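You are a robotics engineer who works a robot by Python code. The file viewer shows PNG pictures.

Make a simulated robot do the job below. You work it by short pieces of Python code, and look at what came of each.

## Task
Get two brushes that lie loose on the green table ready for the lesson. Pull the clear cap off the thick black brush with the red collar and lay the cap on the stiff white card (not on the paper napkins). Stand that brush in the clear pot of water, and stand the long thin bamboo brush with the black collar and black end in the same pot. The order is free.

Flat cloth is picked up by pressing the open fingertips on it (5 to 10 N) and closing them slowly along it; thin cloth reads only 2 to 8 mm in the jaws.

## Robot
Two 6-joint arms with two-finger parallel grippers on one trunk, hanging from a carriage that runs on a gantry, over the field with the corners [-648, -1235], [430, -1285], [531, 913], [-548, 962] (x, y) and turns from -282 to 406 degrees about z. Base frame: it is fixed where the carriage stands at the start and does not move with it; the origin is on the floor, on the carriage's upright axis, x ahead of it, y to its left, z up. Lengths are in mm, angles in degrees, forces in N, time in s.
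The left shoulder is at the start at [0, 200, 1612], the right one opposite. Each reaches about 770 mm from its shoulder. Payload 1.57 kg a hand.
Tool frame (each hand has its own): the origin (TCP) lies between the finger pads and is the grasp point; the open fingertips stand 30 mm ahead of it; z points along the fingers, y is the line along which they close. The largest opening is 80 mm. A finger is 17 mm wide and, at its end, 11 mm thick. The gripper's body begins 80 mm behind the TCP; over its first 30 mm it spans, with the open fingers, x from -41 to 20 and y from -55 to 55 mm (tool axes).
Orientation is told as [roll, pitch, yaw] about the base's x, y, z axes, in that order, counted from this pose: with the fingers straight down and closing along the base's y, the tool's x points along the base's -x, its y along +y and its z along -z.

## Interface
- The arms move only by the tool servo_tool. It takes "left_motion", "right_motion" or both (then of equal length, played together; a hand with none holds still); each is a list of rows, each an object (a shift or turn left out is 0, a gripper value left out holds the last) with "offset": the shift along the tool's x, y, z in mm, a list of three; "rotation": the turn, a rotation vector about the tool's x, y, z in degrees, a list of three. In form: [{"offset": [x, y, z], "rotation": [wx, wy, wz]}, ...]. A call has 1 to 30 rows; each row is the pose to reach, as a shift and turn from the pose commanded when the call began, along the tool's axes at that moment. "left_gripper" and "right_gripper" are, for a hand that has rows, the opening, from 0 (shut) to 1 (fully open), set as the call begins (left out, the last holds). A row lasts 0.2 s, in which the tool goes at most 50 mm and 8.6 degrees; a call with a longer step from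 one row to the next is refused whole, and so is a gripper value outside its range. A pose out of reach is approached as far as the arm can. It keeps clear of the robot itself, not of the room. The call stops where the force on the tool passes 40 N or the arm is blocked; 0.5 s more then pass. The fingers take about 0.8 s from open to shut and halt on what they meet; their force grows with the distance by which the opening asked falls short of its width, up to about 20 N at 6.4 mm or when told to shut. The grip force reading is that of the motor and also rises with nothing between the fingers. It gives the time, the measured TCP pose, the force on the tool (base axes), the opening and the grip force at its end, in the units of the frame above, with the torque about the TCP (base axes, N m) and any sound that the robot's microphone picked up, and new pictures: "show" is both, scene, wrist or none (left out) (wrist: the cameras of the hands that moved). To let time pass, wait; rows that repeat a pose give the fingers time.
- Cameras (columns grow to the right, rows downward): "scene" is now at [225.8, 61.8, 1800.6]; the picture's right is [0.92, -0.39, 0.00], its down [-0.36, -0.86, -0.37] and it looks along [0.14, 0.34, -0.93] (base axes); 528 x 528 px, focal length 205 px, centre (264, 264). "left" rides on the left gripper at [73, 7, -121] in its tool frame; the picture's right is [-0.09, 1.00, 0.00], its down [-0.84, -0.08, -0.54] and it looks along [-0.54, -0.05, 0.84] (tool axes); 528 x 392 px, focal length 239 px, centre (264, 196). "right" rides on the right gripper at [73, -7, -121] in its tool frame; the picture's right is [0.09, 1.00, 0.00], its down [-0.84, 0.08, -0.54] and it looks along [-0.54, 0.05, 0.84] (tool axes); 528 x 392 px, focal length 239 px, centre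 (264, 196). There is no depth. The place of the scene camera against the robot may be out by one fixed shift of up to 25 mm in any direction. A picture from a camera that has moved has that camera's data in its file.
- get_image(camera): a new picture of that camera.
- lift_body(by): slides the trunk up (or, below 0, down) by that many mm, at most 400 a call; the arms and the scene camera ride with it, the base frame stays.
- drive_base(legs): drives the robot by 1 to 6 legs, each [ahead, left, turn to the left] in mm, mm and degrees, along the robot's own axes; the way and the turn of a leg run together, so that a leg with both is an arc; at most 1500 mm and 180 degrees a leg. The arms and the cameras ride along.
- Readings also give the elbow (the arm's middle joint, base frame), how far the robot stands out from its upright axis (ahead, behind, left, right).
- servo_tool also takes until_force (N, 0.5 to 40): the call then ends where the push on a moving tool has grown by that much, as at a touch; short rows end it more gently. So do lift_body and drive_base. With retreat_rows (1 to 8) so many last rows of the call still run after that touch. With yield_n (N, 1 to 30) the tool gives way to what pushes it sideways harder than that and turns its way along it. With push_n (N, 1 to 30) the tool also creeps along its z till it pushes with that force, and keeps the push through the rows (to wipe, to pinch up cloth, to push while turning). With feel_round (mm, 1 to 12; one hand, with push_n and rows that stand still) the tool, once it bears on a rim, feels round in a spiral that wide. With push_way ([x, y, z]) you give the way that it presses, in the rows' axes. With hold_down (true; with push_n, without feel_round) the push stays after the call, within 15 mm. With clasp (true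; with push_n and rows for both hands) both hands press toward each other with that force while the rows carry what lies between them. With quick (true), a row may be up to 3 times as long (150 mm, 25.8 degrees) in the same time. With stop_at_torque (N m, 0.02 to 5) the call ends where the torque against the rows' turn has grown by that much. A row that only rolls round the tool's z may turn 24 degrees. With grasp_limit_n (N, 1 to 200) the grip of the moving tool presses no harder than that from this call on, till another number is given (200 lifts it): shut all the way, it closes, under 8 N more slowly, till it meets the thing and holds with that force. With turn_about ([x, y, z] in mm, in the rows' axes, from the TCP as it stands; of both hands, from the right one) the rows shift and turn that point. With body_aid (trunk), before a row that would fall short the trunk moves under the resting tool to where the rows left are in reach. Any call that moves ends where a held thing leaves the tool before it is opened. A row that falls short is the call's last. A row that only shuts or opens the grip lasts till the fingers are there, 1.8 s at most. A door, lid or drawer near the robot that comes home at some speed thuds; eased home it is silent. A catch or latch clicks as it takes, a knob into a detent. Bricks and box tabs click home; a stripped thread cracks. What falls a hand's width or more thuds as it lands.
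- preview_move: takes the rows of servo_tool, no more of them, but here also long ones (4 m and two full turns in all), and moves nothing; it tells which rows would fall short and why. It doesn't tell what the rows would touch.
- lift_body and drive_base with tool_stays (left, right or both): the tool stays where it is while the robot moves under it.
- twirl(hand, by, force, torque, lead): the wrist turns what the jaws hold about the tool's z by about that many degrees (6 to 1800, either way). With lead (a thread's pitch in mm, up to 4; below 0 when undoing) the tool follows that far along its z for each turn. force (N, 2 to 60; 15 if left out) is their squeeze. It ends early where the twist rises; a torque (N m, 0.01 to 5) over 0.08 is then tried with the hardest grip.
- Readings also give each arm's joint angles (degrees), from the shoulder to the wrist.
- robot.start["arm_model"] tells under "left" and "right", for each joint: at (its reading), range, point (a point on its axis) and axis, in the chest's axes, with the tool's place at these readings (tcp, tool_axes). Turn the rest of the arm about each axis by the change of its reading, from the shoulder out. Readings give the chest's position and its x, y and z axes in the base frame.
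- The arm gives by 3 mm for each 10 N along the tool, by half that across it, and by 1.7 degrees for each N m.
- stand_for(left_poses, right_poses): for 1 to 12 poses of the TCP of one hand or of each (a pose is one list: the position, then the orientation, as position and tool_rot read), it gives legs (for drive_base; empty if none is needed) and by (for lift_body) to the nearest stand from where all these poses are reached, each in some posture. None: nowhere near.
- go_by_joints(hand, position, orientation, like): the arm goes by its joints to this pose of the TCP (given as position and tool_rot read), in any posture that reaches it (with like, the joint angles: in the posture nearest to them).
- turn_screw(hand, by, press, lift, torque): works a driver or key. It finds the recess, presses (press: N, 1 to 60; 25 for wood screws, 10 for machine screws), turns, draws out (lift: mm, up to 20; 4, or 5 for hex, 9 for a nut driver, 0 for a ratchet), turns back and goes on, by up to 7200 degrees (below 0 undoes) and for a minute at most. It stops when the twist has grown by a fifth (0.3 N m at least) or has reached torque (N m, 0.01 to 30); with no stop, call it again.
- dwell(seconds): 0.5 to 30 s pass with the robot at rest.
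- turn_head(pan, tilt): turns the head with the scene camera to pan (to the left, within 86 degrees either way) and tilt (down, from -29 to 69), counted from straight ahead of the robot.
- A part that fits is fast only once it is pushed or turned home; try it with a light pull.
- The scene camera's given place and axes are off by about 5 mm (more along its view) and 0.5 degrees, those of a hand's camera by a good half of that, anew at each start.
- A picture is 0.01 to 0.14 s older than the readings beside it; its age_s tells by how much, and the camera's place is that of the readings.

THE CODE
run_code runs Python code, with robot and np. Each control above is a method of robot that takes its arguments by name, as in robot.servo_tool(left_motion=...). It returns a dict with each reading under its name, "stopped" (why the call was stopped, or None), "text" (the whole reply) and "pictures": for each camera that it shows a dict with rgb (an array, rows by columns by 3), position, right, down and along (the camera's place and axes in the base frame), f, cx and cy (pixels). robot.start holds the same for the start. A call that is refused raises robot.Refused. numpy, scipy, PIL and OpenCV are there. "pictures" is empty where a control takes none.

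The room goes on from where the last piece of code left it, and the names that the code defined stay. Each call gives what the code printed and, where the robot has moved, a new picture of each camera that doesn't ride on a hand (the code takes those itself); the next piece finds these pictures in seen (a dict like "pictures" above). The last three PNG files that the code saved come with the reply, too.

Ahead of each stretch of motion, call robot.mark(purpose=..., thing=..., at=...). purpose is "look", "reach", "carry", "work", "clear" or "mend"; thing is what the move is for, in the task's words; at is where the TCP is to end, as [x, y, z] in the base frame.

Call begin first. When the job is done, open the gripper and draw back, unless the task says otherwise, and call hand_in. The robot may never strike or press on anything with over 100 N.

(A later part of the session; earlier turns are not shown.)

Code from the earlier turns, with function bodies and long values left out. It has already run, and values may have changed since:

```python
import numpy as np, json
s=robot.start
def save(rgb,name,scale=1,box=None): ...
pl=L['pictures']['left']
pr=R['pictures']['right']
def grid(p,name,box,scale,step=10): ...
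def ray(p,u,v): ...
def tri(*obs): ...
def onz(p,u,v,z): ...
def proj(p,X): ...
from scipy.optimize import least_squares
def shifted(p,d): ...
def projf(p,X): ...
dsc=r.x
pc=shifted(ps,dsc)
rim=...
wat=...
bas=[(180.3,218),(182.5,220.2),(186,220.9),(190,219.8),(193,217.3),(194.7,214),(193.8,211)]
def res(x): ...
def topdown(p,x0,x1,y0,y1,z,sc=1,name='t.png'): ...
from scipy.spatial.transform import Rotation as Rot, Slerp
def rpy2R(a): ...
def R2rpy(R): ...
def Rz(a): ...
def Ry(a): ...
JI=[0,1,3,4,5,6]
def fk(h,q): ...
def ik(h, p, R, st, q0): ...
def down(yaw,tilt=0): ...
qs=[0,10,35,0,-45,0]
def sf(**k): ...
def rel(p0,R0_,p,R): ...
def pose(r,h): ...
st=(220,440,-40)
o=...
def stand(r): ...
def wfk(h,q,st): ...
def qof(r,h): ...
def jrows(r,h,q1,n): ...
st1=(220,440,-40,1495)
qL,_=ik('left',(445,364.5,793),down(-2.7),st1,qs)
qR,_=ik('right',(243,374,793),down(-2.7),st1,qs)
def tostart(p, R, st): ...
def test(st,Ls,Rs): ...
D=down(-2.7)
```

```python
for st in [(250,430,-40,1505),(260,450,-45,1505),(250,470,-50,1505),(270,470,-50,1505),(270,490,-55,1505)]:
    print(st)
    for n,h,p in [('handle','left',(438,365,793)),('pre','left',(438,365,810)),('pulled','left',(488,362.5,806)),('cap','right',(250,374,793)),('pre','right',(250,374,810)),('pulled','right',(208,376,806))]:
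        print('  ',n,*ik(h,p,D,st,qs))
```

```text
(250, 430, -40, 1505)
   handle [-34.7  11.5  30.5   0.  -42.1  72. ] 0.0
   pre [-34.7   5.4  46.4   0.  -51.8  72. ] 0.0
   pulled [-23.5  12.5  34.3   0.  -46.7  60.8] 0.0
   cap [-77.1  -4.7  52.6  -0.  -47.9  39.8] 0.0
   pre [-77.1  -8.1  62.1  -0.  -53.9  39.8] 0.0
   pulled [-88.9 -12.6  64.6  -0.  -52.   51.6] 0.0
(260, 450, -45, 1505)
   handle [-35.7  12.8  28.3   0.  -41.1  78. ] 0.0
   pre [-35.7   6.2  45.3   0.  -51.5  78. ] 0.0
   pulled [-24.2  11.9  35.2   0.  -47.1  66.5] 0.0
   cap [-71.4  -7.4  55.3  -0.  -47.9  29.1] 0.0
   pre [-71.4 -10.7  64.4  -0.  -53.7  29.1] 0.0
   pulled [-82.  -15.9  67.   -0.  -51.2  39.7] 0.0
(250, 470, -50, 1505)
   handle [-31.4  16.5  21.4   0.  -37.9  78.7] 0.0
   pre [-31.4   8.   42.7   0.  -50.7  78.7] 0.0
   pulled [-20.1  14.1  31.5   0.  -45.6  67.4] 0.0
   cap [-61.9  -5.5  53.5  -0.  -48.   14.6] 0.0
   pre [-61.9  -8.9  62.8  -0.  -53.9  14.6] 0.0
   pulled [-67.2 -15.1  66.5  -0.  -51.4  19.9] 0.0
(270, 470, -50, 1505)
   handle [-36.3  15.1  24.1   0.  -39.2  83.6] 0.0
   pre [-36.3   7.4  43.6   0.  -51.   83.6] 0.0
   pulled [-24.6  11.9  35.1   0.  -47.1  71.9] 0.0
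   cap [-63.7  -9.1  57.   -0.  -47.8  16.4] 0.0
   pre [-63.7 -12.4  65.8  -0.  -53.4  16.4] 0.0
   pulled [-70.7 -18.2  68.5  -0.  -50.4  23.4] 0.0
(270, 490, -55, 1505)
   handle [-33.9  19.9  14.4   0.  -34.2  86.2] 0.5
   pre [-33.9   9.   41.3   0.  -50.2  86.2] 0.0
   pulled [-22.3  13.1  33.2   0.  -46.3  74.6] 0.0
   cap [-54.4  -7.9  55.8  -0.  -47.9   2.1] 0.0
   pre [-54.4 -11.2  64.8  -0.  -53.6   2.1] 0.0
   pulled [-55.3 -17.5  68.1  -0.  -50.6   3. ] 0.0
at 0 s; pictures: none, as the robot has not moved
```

```python
def leg(st0,tgt):
    th=(tgt[2]-st0[2]);d=Rz(-(st0[2]+th/2))@np.array([tgt[0]-st0[0],tgt[1]-st0[1],0])
    k=np.sinc(np.radians(th)/2/np.pi)
    return [round(float(d[0]/k),1),round(float(d[1]/k),1),round(float(th),1)]
def brief(r):
    for k in ['stopped','time','left_position','left_tool_rot','left_contact_force','left_finger_gap','left_finger_force','left_joint angles','right_position','right_tool_rot','right_contact_force','right_finger_gap','right_finger_force','right_joint angles','robot x, y, heading','chest position']:
        if k in r: print(k,r[k])
    for k in r:
        if 'sound' in k or 'short' in k or 'heard' in k: print(k,r[k])
def cam(c): return robot.get_image(camera=c)['pictures'][c]
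lg=leg(stand(s),(255,425,-40));print(lg)
robot.mark(purpose='reach',thing='thick black brush with the red collar and its clear cap',at=[438,365,793])
r=robot.drive_base(legs=[lg]);print(r['text'])
l1=cam('left');r1=cam('right');s1=r['pictures']['scene']
save(l1['rgb'],'l.png',2);save(r1['rgb'],'r.png',2)
```

```text
[97.6, 495.2, -40.2]
time: 3.1
left_position: [705.2, 516.5, 955.5]
left_tool_rot: [0.1, -0.2, -40.2]
left_contact_force: [0.6, -0.3, 0.1]
left_moment: [0.02, 0.0, 0.01]
left_finger_gap: 80.0
left_finger_force: 0.2
left_joint angles: [28.4, 28.8, 0.0, 19.2, 0.0, -48.0, -28.5]
left_elbow: [556.3, 546.8, 1364.5]
right_position: [492.6, 291.9, 988.8]
right_tool_rot: [0.0, 0.0, -40.3]
right_contact_force: [0.2, 0.5, 0.6]
right_moment: [0.01, -0.01, 0.0]
right_finger_gap: 79.8
right_finger_force: 0.1
right_joint angles: [-42.3, 33.0, 0.0, 22.0, 0.0, -55.0, 42.3]
right_elbow: [321.3, 287.7, 1377.3]
trunk travel left (down, up): [-611.0, 25.0]
robot x, y, heading: [257.5, 430.8, -40.2]
stands out: [339.0, 94.0, 411.0, 289.0]
chest position: [255.6, 429.8, 1611.4]
chest axes: [[0.7641, -0.6451, -0.0001], [0.6451, 0.7641, 0.0], [0.0001, 0.0, 1.0]]
head pan, tilt: [67.3, 68.4]
at 3 s; pictures: scene, l.png, r.png
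```

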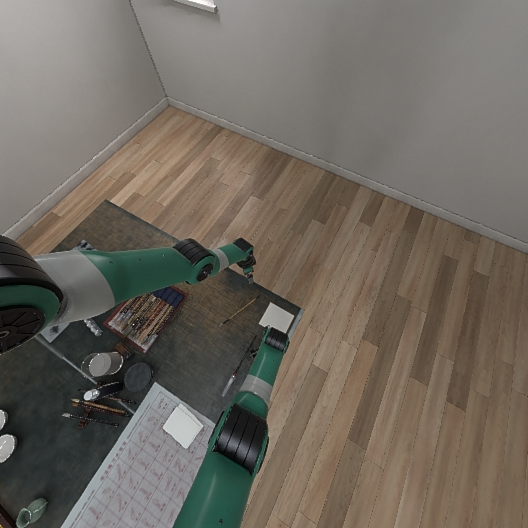

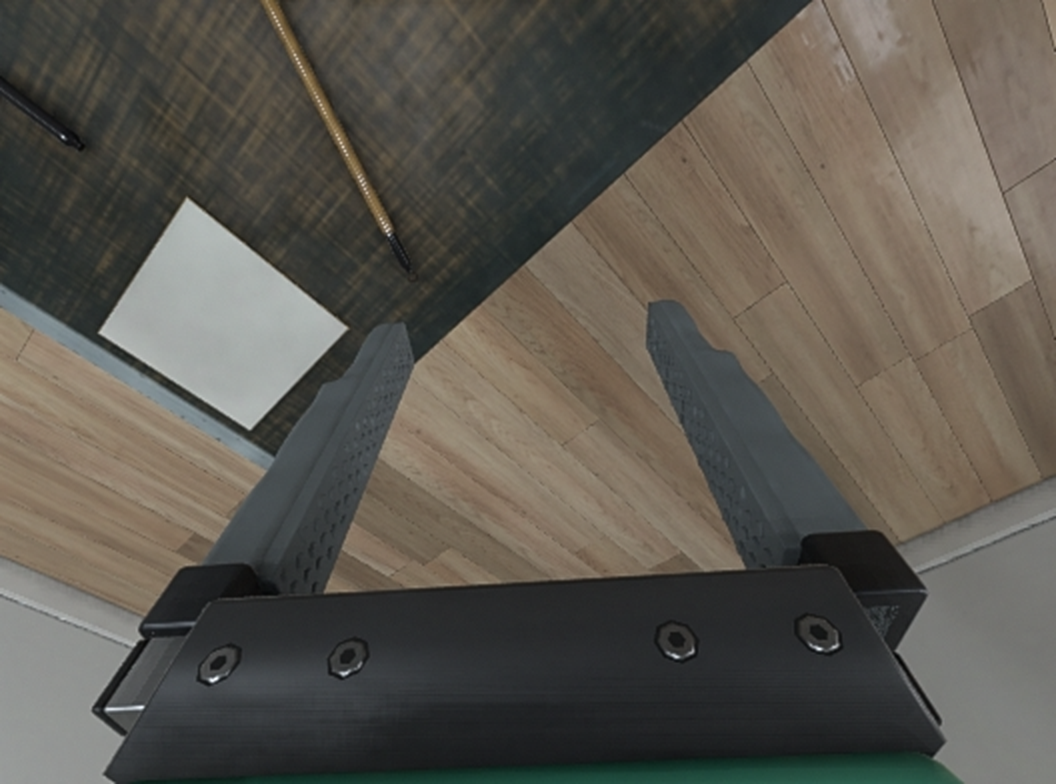

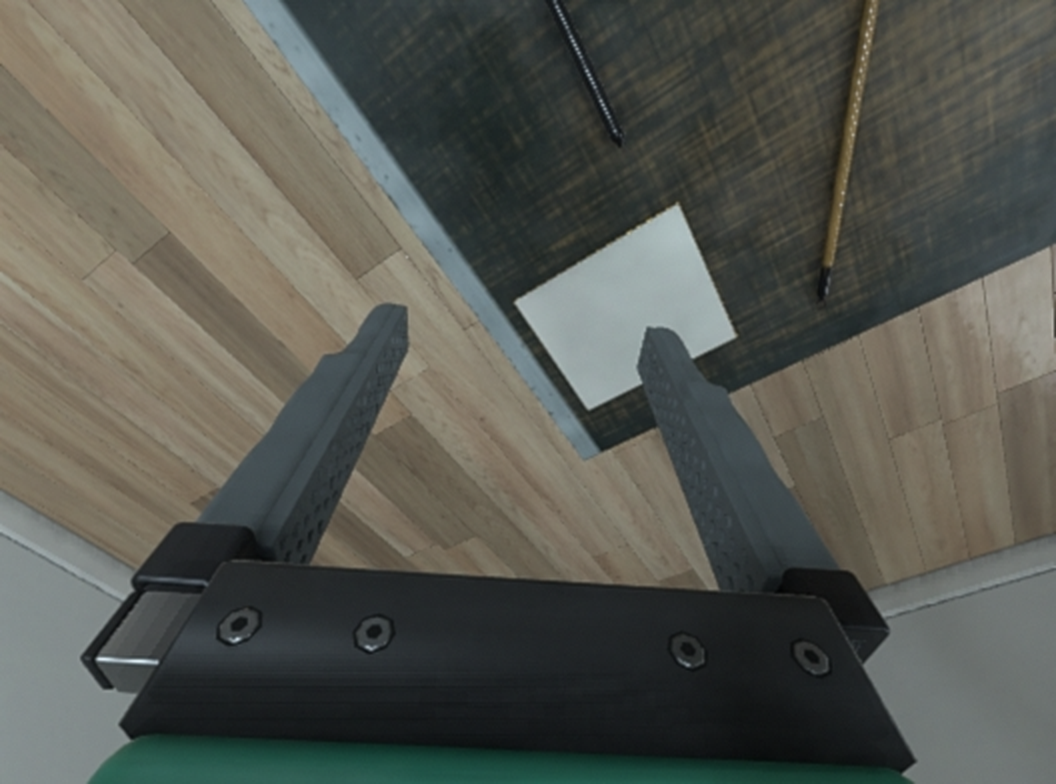

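```python
G={'c2':((93.7,98.7),(339.5,101)),'c1':((49,166.5),(257,150.7)),'c3':((174.3,163.7),(368.5,167.8)),'c4':((125,215),(295,204.8)),'end':((41.5,73.5),(310.5,73)),'bend':((205,136),(411.3,149.5)),'bjoint':((195.5,116.7),(413.5,133.3))}
for k,(a,b) in G.items(): print(k,*tri((l1,*a),(r1,*b)))
print('c2 all',tri((l1,93.7,98.7),(r1,339.5,101),(pl,289,253.5),(pr,411.3,259.5)))
print('c2 LL',tri((l1,93.7,98.7),(pl,289,253.5)),'RR',tri((r1,339.5,101),(pr,411.3,259.5)))
print('end LL',tri((l1,41.5,73.5),(pl,279.5,233)),'RR',tri((r1,310.5,73),(pr,416.3,241)))
print({a:b for a,b in s1.items() if a!='rgb'})
grid(s1,'a.png',(55,330,165,440),10)
grid(s1,'b.png',(150,280,310,460),6)
pc1=shifted(s1,Rz(-40.2)@dsc)
topdown(pc1,-300,800,150,1100,762)
```

```text
c2 [547.7 380.5 764.7] [0.1, 0.1]
c1 [541.5 246.2 764.9] [0.4, 0.4]
c3 [666.4 375.  764.9] [0.3, 0.3]
c4 [660.2 242.6 766.5] [0.4, 0.4]
end [494.1 365.1 765.7] [1.1, 1.1]
bend [672.7 439.2 767.4] [0.1, 0.1]
bjoint [649.5 450.  766.3] [0.7, 0.7]
c2 all (array([547.5, 379. , 762.9]), [0.7, 1.8, 2.1, 0.1])
c2 LL (array([547. , 377.8, 762. ]), [1.1, 1.1]) RR (array([549.2, 380.7, 761.1]), [0.2, 0.2])
end LL (array([493. , 363.6, 764.4]), [1.4, 1.4]) RR (array([495. , 364.5, 765. ]), [0.2, 0.2])
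{'position': array([ 467.8,  331.8, 1800.5]), 'right': array([ 4.566e-01, -8.897e-01, -1.000e-04]), 'down': array([-0.8271, -0.4245, -0.3683]), 'along': array([ 0.3277,  0.1682, -0.9297]), 'f': 205.4, 'cx': 264.0, 'cy': 264.0, 'age_s': 0.047}
at 3 s; pictures: a.png, b.png, t.png
```

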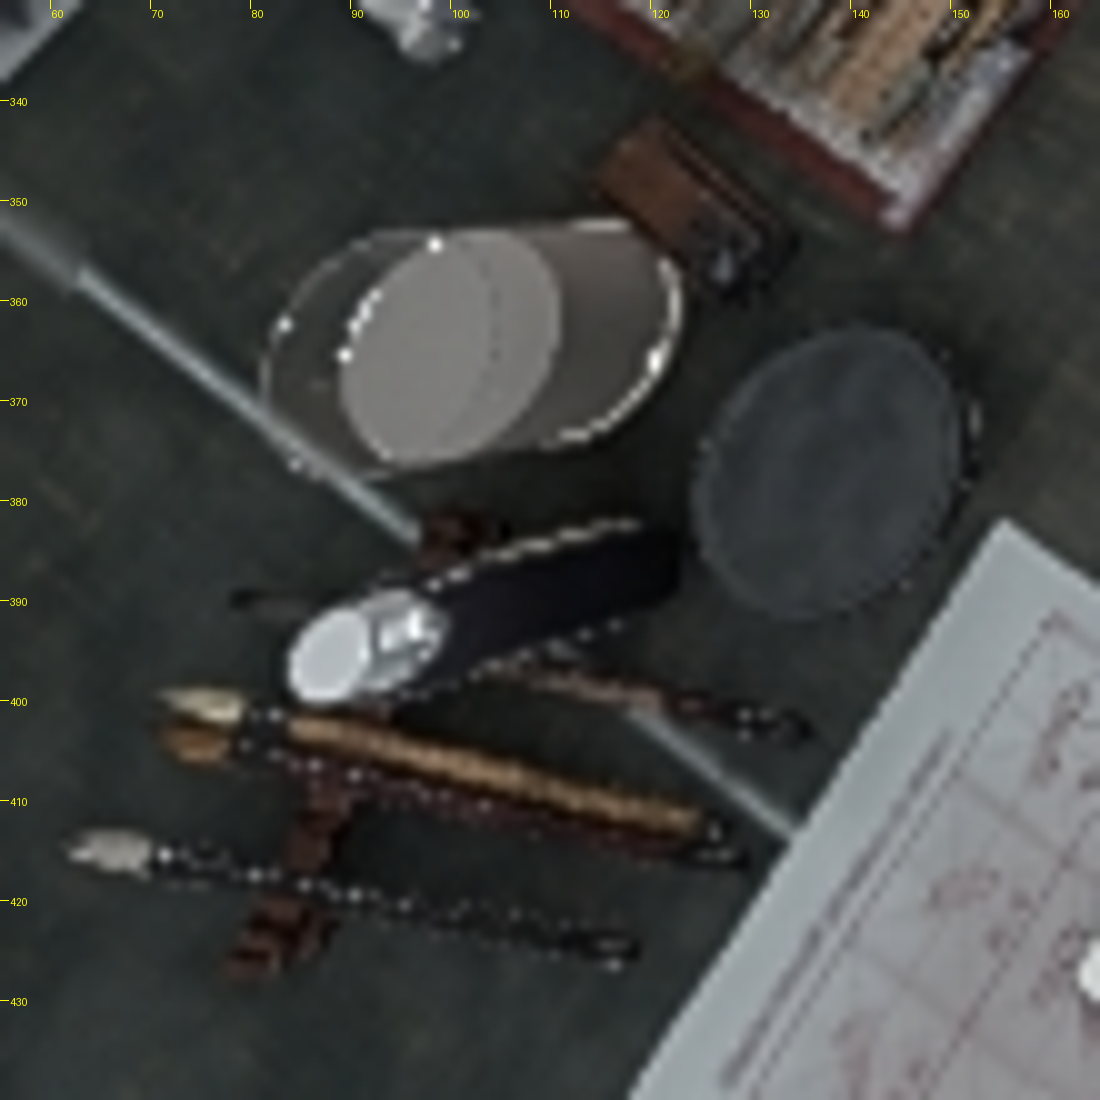

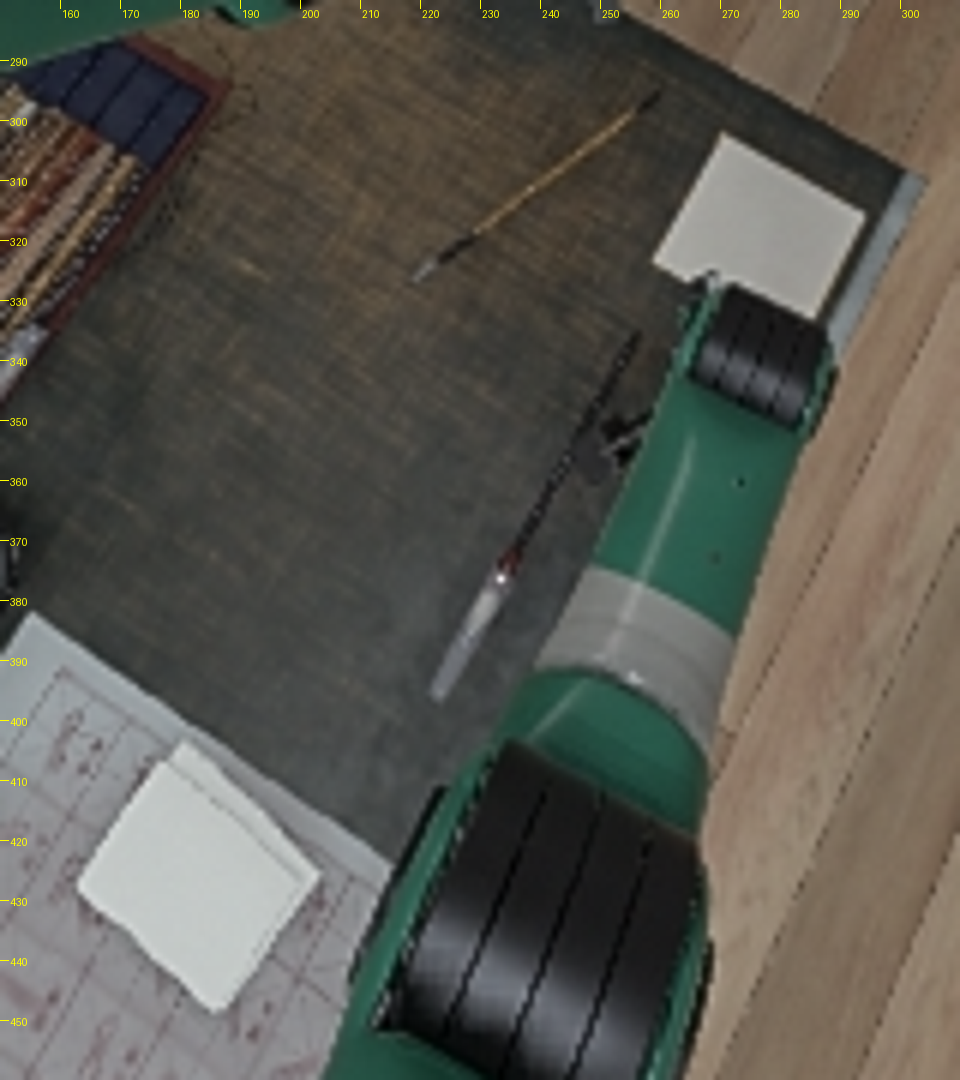

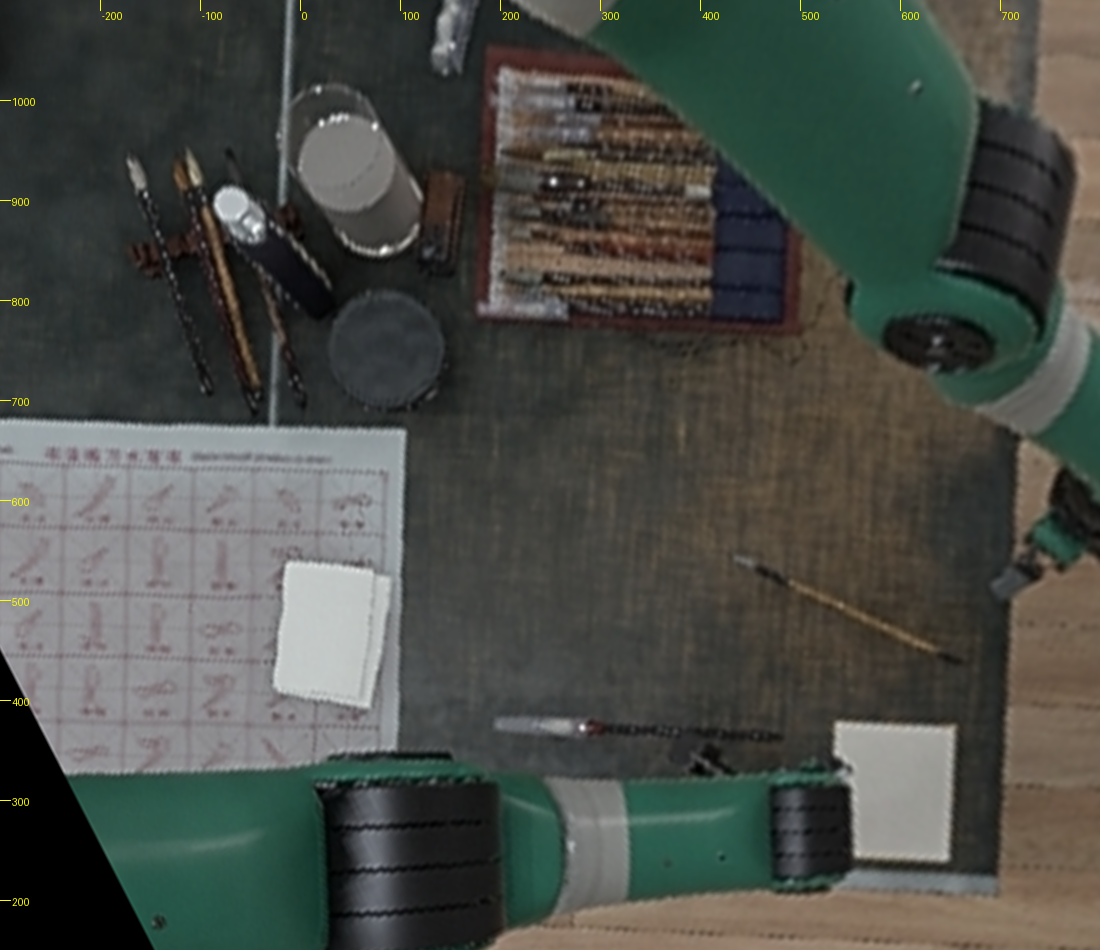

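```python
pts1=[((547.5,379,763),(258.6,323.6)),((666,374,763),(270.3,301.7)),((660,241,763),(294.3,315.4)),((207.3,376.3,769.6),(222.7,396.5)),((438.2,548.2,764.9),(218.5,327)),((493.5,363.5,766),(256.2,335.2))]
rr=least_squares(lambda d:np.concatenate([projf(shifted(s1,d),X)-uv for X,uv in pts1]+[d/25]),np.zeros(3));print(rr.x,rr.fun.round(1))
pc1=shifted(s1,rr.x)
rim1=[(81.2,368),(83.4,362.4),(87,357),(92,353.6),(98,353),(103,356),(104.7,362),(103.5,368),(100,373.5),(92,377.6),(86,377.5),(82.3,374)]
wat1=[(88.8,368),(90,362.5),(94,357),(99,353.6),(104,353),(109,355.5),(111,361),(109.5,368),(105,373.5),(99,376.6),(93,376),(90,373)]
bas1=[(116,352.4),(121.3,356),(122.7,361),(120.5,366),(117,371),(112,373.5)]
def res2(x,views):
    cx,cy,r0,zt,zw,r1_=x;out=[]
    for p,(A,B,C) in views:
        for P,z,rr in((A,zt,r1_),(B,zw,r0+(r1_-r0)*(zw-762)/(zt-762)-2),(C,764,r0)):
            for uv in P:
                o,d=ray(p,*uv);X=o+d*(z-o[2])/d[2]; out.append(np.hypot(X[0]-cx,X[1]-cy)-rr)
    return np.array(out)
V0=(pc,(rim,wat,bas));V1=(pc1,(rim1,wat1,bas1))
for v in([V0],[V1],[V0,V1]):
    q=least_squares(res2,[85,890,46,881,843,47],args=(v,));print(q.x.round(1),np.std(q.fun))
print('ink top',tri((pc,167.5,213.5),(pc1,87.8,395.7)))
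st=stand(r);st=(r['chest position'][0],r['chest position'][1],st[2],st[3])
def stand(r):
    c=r['chest position'];a=np.array(r['chest axes']);return (c[0],c[1],float(np.degrees(np.arctan2(a[0][1],a[0][0]))),c[2])
st=stand(r);print(st)
zpre=st[3]-697
qL,e=ik('left',(438,365.5,zpre),D,st,qs);print(qL,e);qR,e=ik('right',(250,374,zpre),D,st,qs);print(qR,e)
def ease(n): 
    t=np.linspace(0,1,n+1)[1:];return 0.5*(t+ (3*t**2-2*t**3)) if n>2 else t
def jpath(r,h,p1,R1,n,q1=None,st=None):
    st=st or stand(r);q0=qof(r,h);p0,R_=pose(r,h)
    if q1 is None: q1,e=ik(h,p1,R1,st,q0); assert e<2,(q1,e)
    a0,A0=wfk(h,q0,st);a1,A1=wfk(h,q1,st);out=[]
    e0=Rot.from_matrix(R_@A0.T).as_rotvec();e1=Rot.from_matrix(R1@A1.T).as_rotvec()
    for t in ease(n):
        a,A=wfk(h,q0+(q1-q0)*t,st)
        out.append((a+(1-t)*(p0-a0)+t*(np.array(p1)-a1),Rot.from_rotvec((1-t)*e0+t*e1).as_matrix()@A))
    return out
def rows(r,h,path):
    p0,R_=pose(r,h);return [rel(p0,R_,*x) for x in path]
def steps(r,h,path):
    P=[pose(r,h)]+list(path)
    return round(max(np.linalg.norm(np.array(a[0])-b[0]) for a,b in zip(P,P[1:])),1),round(max(np.degrees(Rot.from_matrix(a[1].T@b[1]).magnitude()) for a,b in zip(P,P[1:])),1)
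PL=jpath(r,'left',(438,365.5,zpre),D,12);PR=jpath(r,'right',(250,374,zpre),D,12)
print(steps(r,'left',PL),steps(r,'right',PR))
for a,b in zip(PL,PR): print(a[0].round(),b[0].round(),np.linalg.norm(a[0]-b[0]).round())
print(robot.preview_move(left_motion=rows(r,'left',PL),right_motion=rows(r,'right',PR))['text'])
```

```text
[  1.49946162 -20.65315386   1.11746604] [ 0.4 -0.4  0.4  0.4 -0.1  0.1  0.1 -0.3 -1.   0.5  0.4 -0.1  0.1 -0.8
  0. ]
[ 86.9 891.9  45.  878.3 841.2  47.3] 1.1441270769799339
[ 85.  895.1  46.6 873.1 835.9  46.6] 1.1473956537491712
[ 86.7 892.8  45.2 877.1 840.1  46.9] 1.2373144267500507
ink top (array([ 17.8, 812. , 915.3]), [0.4, 0.4])
(255.6, 429.8, -40.17310533399299, 1611.4)
[-35.9   5.3  45.8   0.  -51.1  73.4] 0.0
[-78.3  -8.5  61.8  -0.  -53.2  40.9] 0.0
(np.float64(35.0), np.float64(3.9)) (np.float64(29.7), np.float64(3.9))
[696. 499. 952.] [483. 303. 981.] 291.0
[683. 478. 948.] [469. 317. 972.] 268.0
[664. 454. 943.] [451. 332. 962.] 246.0
[641. 430. 938.] [429. 347. 951.] 228.0
[614. 408. 934.] [405. 360. 942.] 215.0
[585. 390. 929.] [378. 370. 933.] 207.0
[554. 376. 925.] [351. 377. 926.] 203.0
[524. 368. 922.] [325. 380. 921.] 199.0
[496. 363. 919.] [301. 381. 917.] 196.0
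[472. 362. 917.] [280. 380. 915.] 193.0
[452. 363. 915.] [262. 377. 914.] 190.0
[438. 366. 914.] [250. 374. 914.] 188.0
every row is in reach
at 3 s; pictures: scene
```

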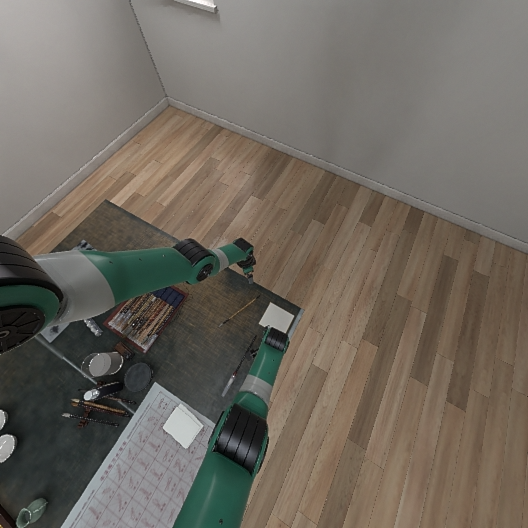

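```python
robot.mark(purpose='reach',thing='thick black brush with the red collar (left hand) and its clear cap (right hand)',at=[438,365.5,793])
r=robot.servo_tool(left_motion=rows(r,'left',PL),right_motion=rows(r,'right',PR),left_gripper=0.4,right_gripper=0.5,show='wrist');brief(r)
l2=r['pictures']['left'];r2=r['pictures']['right']
ok=r['stopped'] is None and np.linalg.norm(pose(r,'left')[0]-PL[-1][0])<6 and np.linalg.norm(pose(r,'right')[0]-PR[-1][0])<6
if ok:
    r=robot.lift_body(by=-102);brief(r)
l3=cam('left');r3=cam('right')
save(l3['rgb'],'l.png',2);save(r3['rgb'],'r.png',2)
save(np.vstack([l2['rgb'],r2['rgb']]),'m.png',1.5)
```

```text
stopped None
time 5.9
left_position [438.7, 363.9, 915.9]
left_tool_rot [0.1, -0.1, -2.8]
left_contact_force [-0.6, 0.9, -1.2]
left_finger_gap 31.7
left_finger_force 0.1
left_joint angles [-36.4, 5.7, 0.0, 45.7, -0.2, -51.6, 73.9]
right_position [250.3, 374.6, 913.7]
right_tool_rot [-0.2, 0.1, -2.5]
right_contact_force [0.2, -0.3, 0.2]
right_finger_gap 39.8
right_finger_force 0.1
right_joint angles [-78.4, -8.2, 0.0, 60.8, -0.1, -52.7, 40.8]
robot x, y, heading [257.8, 431.1, -40.2]
chest position [255.8, 430.1, 1611.4]
stopped None
time 7.8
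left_position [436.9, 364.7, 814.6]
left_tool_rot [0.1, 0.1, -2.7]
left_contact_force [0.0, 0.4, 0.2]
left_finger_gap 31.7
left_finger_force 0.1
left_joint angles [-36.1, 5.6, 0.0, 45.8, 0.1, -51.6, 73.5]
right_position [248.9, 374.5, 811.0]
right_tool_rot [-0.1, 0.1, -2.5]
right_contact_force [0.0, -0.6, -0.2]
right_finger_gap 39.8
right_finger_force 0.1
right_joint angles [-78.3, -8.4, 0.0, 61.2, 0.0, -53.0, 40.7]
robot x, y, heading [257.8, 431.1, -40.2]
chest position [254.5, 430.4, 1510.0]
at 8 s; pictures: scene, l.png, r.png, m.png
```

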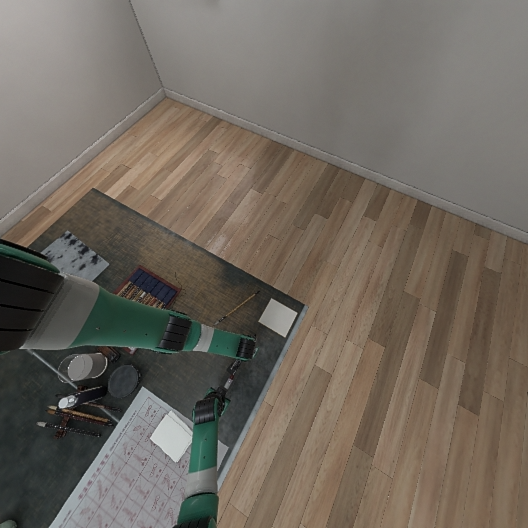

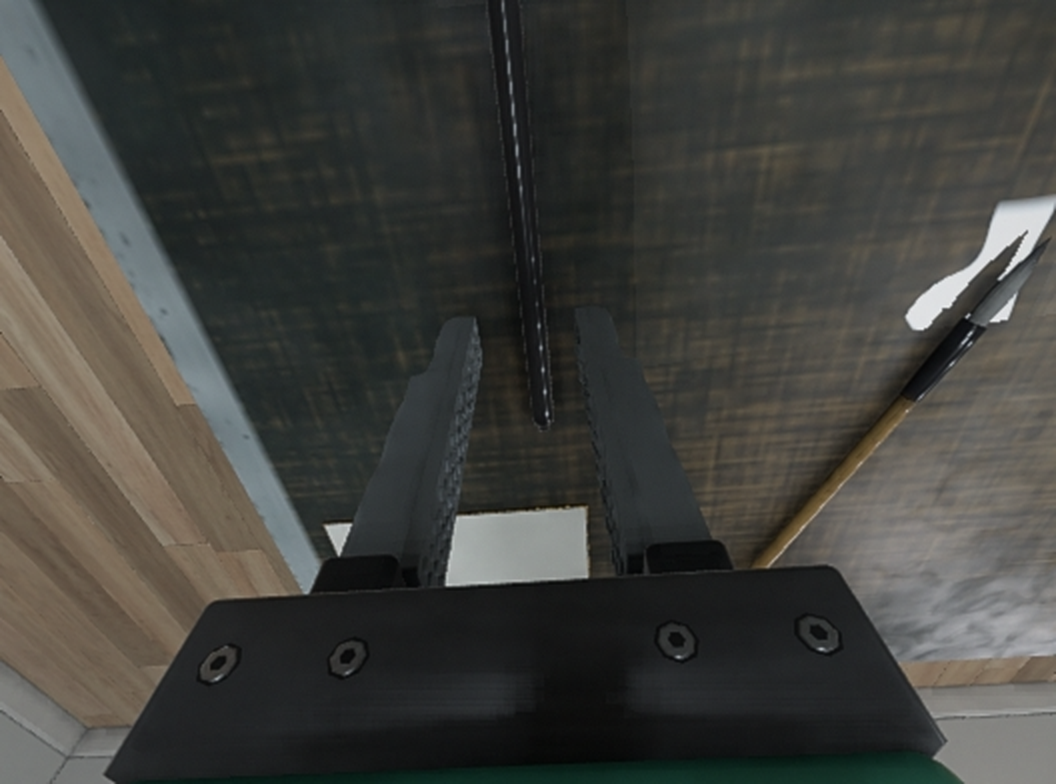

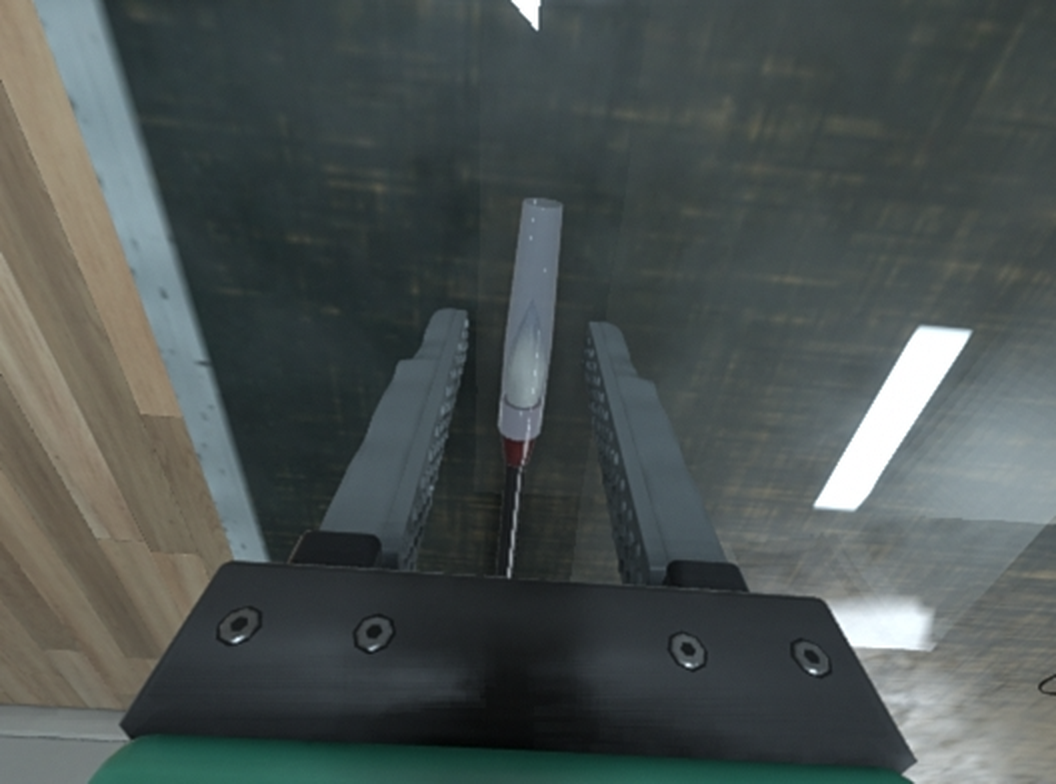

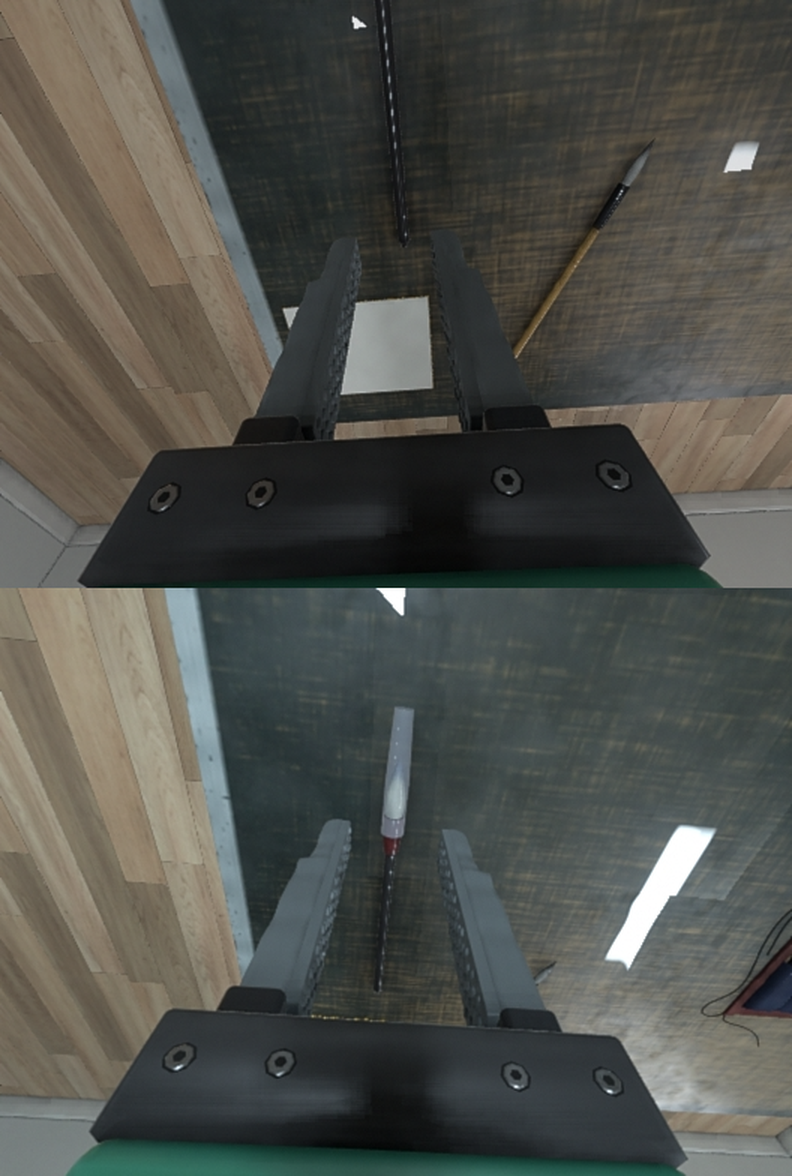

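```python
grid(l3,'a.png',(210,0,330,230),5)
grid(r3,'b.png',(200,80,330,300),5)
for n,p,h,uv in [('L',l3,'left',[(251.5,0),(266,150),(271.3,211)]),('R',r3,'right',[(271,101),(262.5,190),(259.5,217),(253.3,288)])]:
    p0,R_=pose(r,h)
    for u in uv:
        X=onz(p,*u,768.5 if n=='L' else 771);print(n,u,X,(R_.T@(X-p0)).round(1))
    g=r[h+'_finger_gap']/2
    for sy in(-1,1):
        print('  tip',[proj(p,p0+R_@np.array([sx,sy*g,30])) for sx in (5,-5)])
print(tri((r3,271,101),(r2,404/1.5,(708-588)/1.5),(pl,277.3,28.8),(pr,524,80)))
print(tri((l3,272,214.5),(l2,405/1.5,246/1.5),(pl,279.5,233),(l1,41.5,73.5),(r1,310.5,73)))
print('btip',tri((l3,524.5,119.5),(l2,654/1.5,140/1.5),(pl,397,197),(pr,525,226)))
print('bcol',tri((l3,454,199.5),(l2,598/1.5,228/1.5),(pr,490,249)))
print('c2',tri((l3,293.7,253),(l2,428.5/1.5,295.5/1.5),(l1,93.7,98.7),(r1,339.5,101),(pl,289,253.5),(pr,411.3,259.5)))
```

```text
L (251.5, 0) [345.6 369.9 768.5] [91.4  0.8 46.3]
L (266, 150) [431.8 366.1 768.5] [ 5.1  1.1 46.1]
L (271.3, 211) [487.4 363.2 768.5] [-50.6   0.8  46. ]
  tip [array([241.4, 161.3]), array([243.5, 174.3])]
  tip [array([287.9, 157.3]), array([288.5, 170.5])]
R (271, 101) [207.8 377.7 771. ] [41.1  1.5 40.1]
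R (262.5, 190) [274.8 375.1 771. ] [-25.9   1.8  40. ]
R (259.5, 217) [301.8 373.7 771. ] [-53.    1.6  39.9]
R (253.3, 288) [397.4 370.6 771. ] [-148.6    2.7   39.7]
  tip [array([234.7, 156.7]), array([234.4, 169.8])]
  tip [array([292.4, 161.5]), array([290.2, 174.4])]
(array([207.7, 376.7, 769.4]), [1.1, 0.6, 1.3, 0.6])
(array([493.9, 364.1, 764.8]), [1.0, 1.3, 1.7, 1.6, 1.3])
btip (array([437.1, 548.3, 765.7]), [1.1, 1.3, 1.0, 2.0])
bcol (array([501.8, 521.7, 763.3]), [1.0, 1.4, 1.2])
c2 (array([547.4, 379.2, 762.6]), [0.5, 1.3, 0.5, 1.8, 2.2, 0.4])
at 8 s; pictures: a.png, b.png
```

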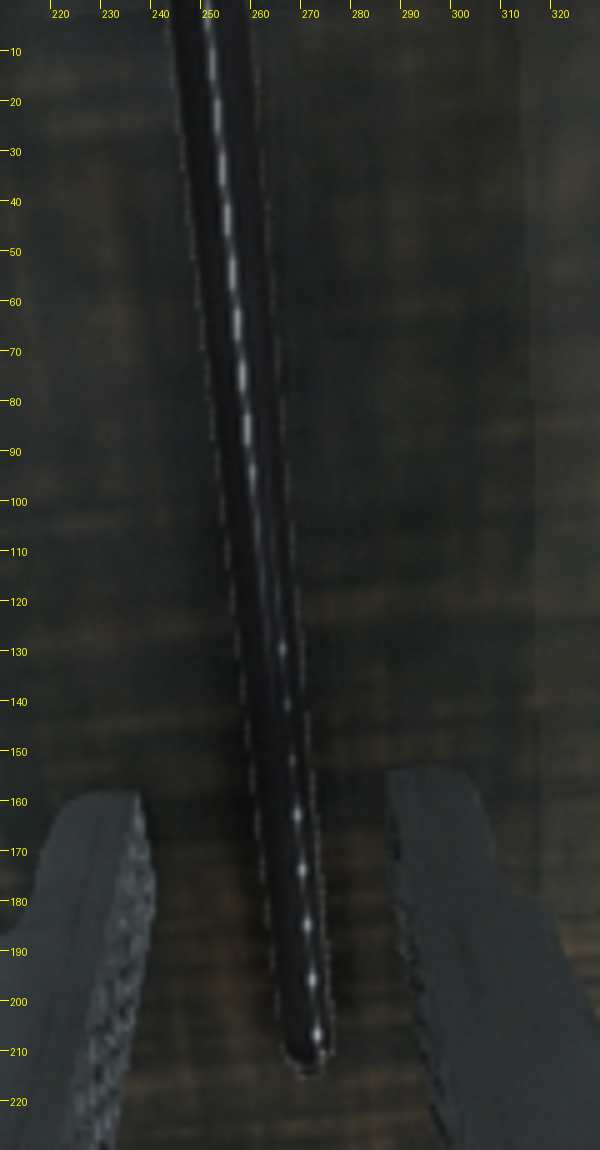

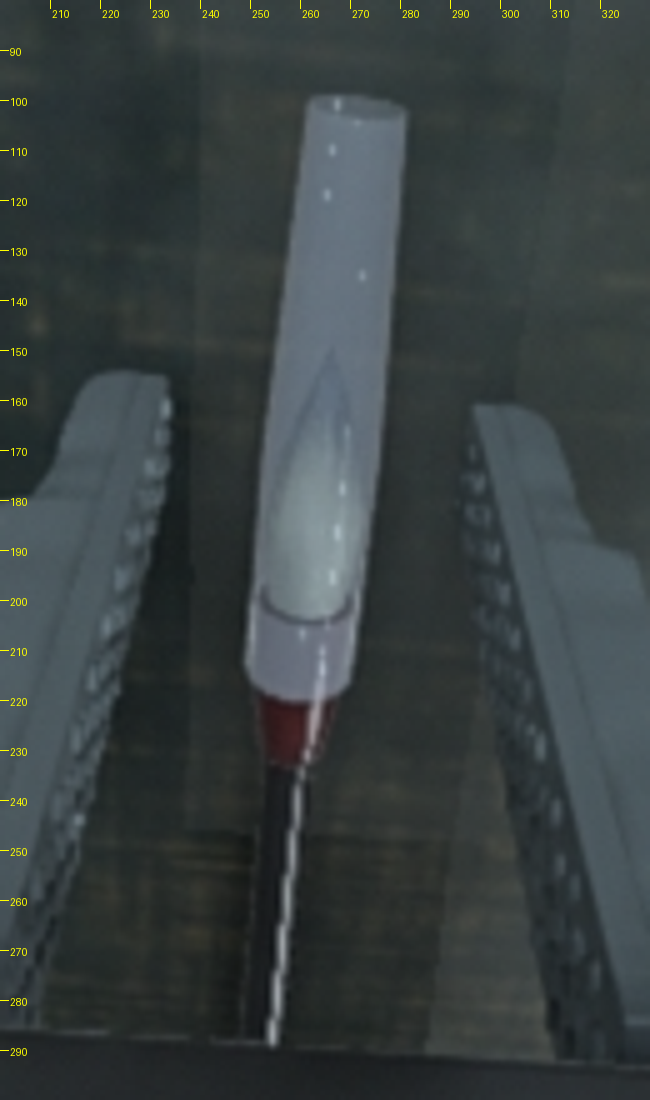

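```python
print('bristle tip',onz(r3,266.3,149,770.5),onz(pl,277.7,62,770.5))
def lin(r,h,p1,R1=None,n=4,start=None):
    p0,R_=start or pose(r,h);R1=R_ if R1 is None else R1
    rv=Rot.from_matrix(R1@R_.T).as_rotvec()
    return [(p0+(np.array(p1)-p0)*t,Rot.from_rotvec(rv*t).as_matrix()@R_) for t in ease(n)]
def trows(offs): return [{'offset':[float(v) for v in o]} for o in offs]
robot.mark(purpose='reach',thing='thick black brush with the red collar (left hand) and its clear cap (right hand)',at=[437,367,792])
r=robot.servo_tool(left_motion=trows([(0,1.2,5),(0,2.2,10),(0,2.4,15),(0,2.4,19),(0,2.4,22)]),
                   right_motion=trows([(0,.6,4),(0,1.1,8),(0,1.3,12),(0,1.3,15),(0,1.3,17.5)]),until_force=3,show='wrist');brief(r)
l4=r['pictures']['left'];r4=r['pictures']['right']
grid(l4,'a.png',(200,60,330,260),5)
grid(r4,'b.png',(200,80,330,280),5)
```

```text
bristle tip [240.6 376.3 770.5] [236.7 374.8 770.5]
stopped None
time 9.4
left_position [438.6, 368.4, 792.0]
left_tool_rot [0.0, 0.1, -2.7]
left_contact_force [-0.9, 0.5, -0.2]
left_finger_gap 31.7
left_finger_force 0.1
left_joint angles [-36.1, 14.5, 0.0, 22.4, 0.1, -37.0, 73.4]
right_position [248.8, 373.9, 792.6]
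right_tool_rot [-0.1, 0.1, -2.5]
right_contact_force [-0.1, -0.2, -0.4]
right_finger_gap 39.8
right_finger_force 0.0
right_joint angles [-78.6, -4.3, 0.0, 50.2, 0.0, -46.0, 41.0]
robot x, y, heading [257.8, 431.1, -40.2]
chest position [254.6, 430.4, 1510.0]
at 9 s; pictures: scene, a.png, b.png
```

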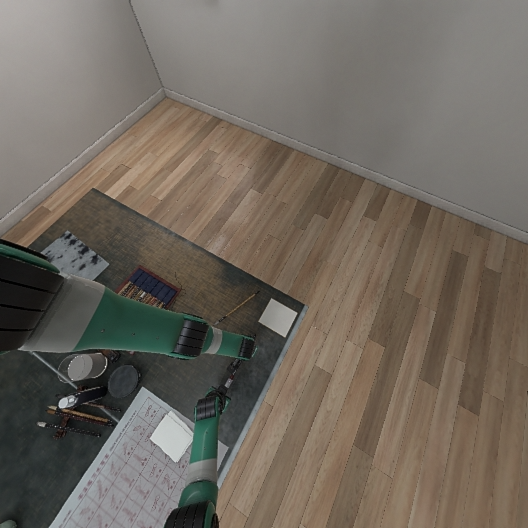

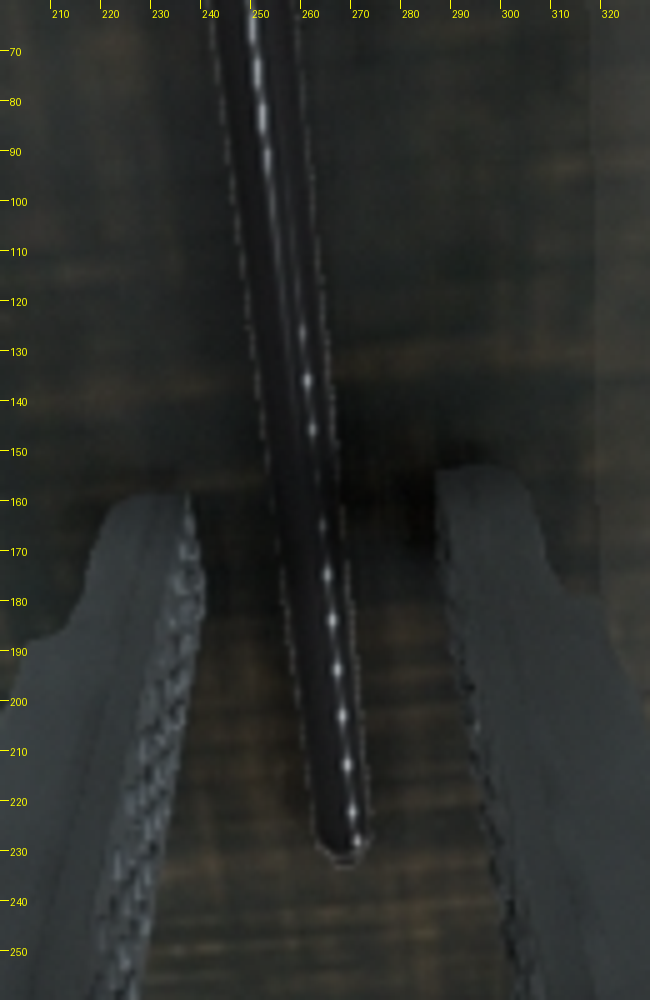

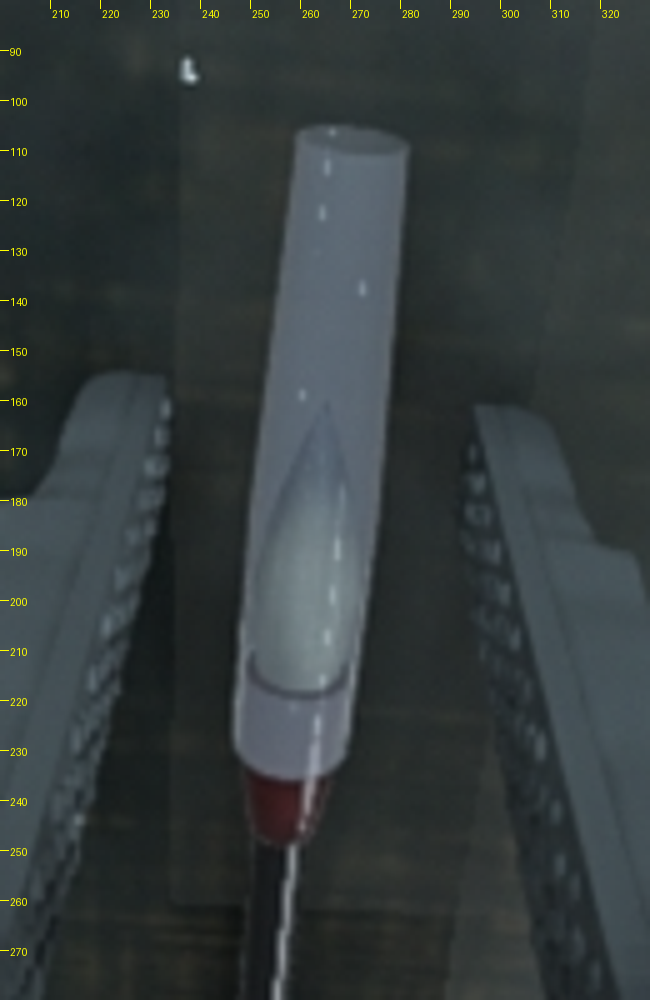

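```python
robot.mark(purpose='reach',thing='grip the black brush by its handle and the clear cap',at=[438.6,367.5,792])
r=robot.servo_tool(left_motion=trows([(0,-0.8,0)]),right_motion=trows([(0,0,0)]),left_gripper=0,right_gripper=0,grasp_limit_n=15,show='wrist');brief(r)
print(r['left_moment'],r['right_moment'])
l5=r['pictures']['left'];r5=r['pictures']['right']
grid(l5,'a.png',(200,60,330,260),5)
grid(r5,'b.png',(200,80,330,280),5)
```

```text
stopped None
time 11.0
left_position [437.4, 366.4, 790.9]
left_tool_rot [0.0, 0.1, -2.6]
left_contact_force [0.8, -1.0, 0.1]
left_finger_gap 7.9
left_finger_force 14.9
left_joint angles [-35.8, 15.6, 0.0, 20.0, 0.2, -35.7, 73.3]
right_position [248.7, 374.1, 792.6]
right_tool_rot [-0.2, 0.1, -2.5]
right_contact_force [-0.3, 0.9, -0.1]
right_finger_gap 16.5
right_finger_force 15.5
right_joint angles [-78.6, -4.3, 0.0, 50.2, 0.0, -46.0, 40.8]
robot x, y, heading [257.8, 431.1, -40.2]
chest position [254.6, 430.4, 1510.0]
[-0.06, 0.03, 0.08] [0.04, 0.01, 0.08]
at 11 s; pictures: scene, a.png, b.png
```

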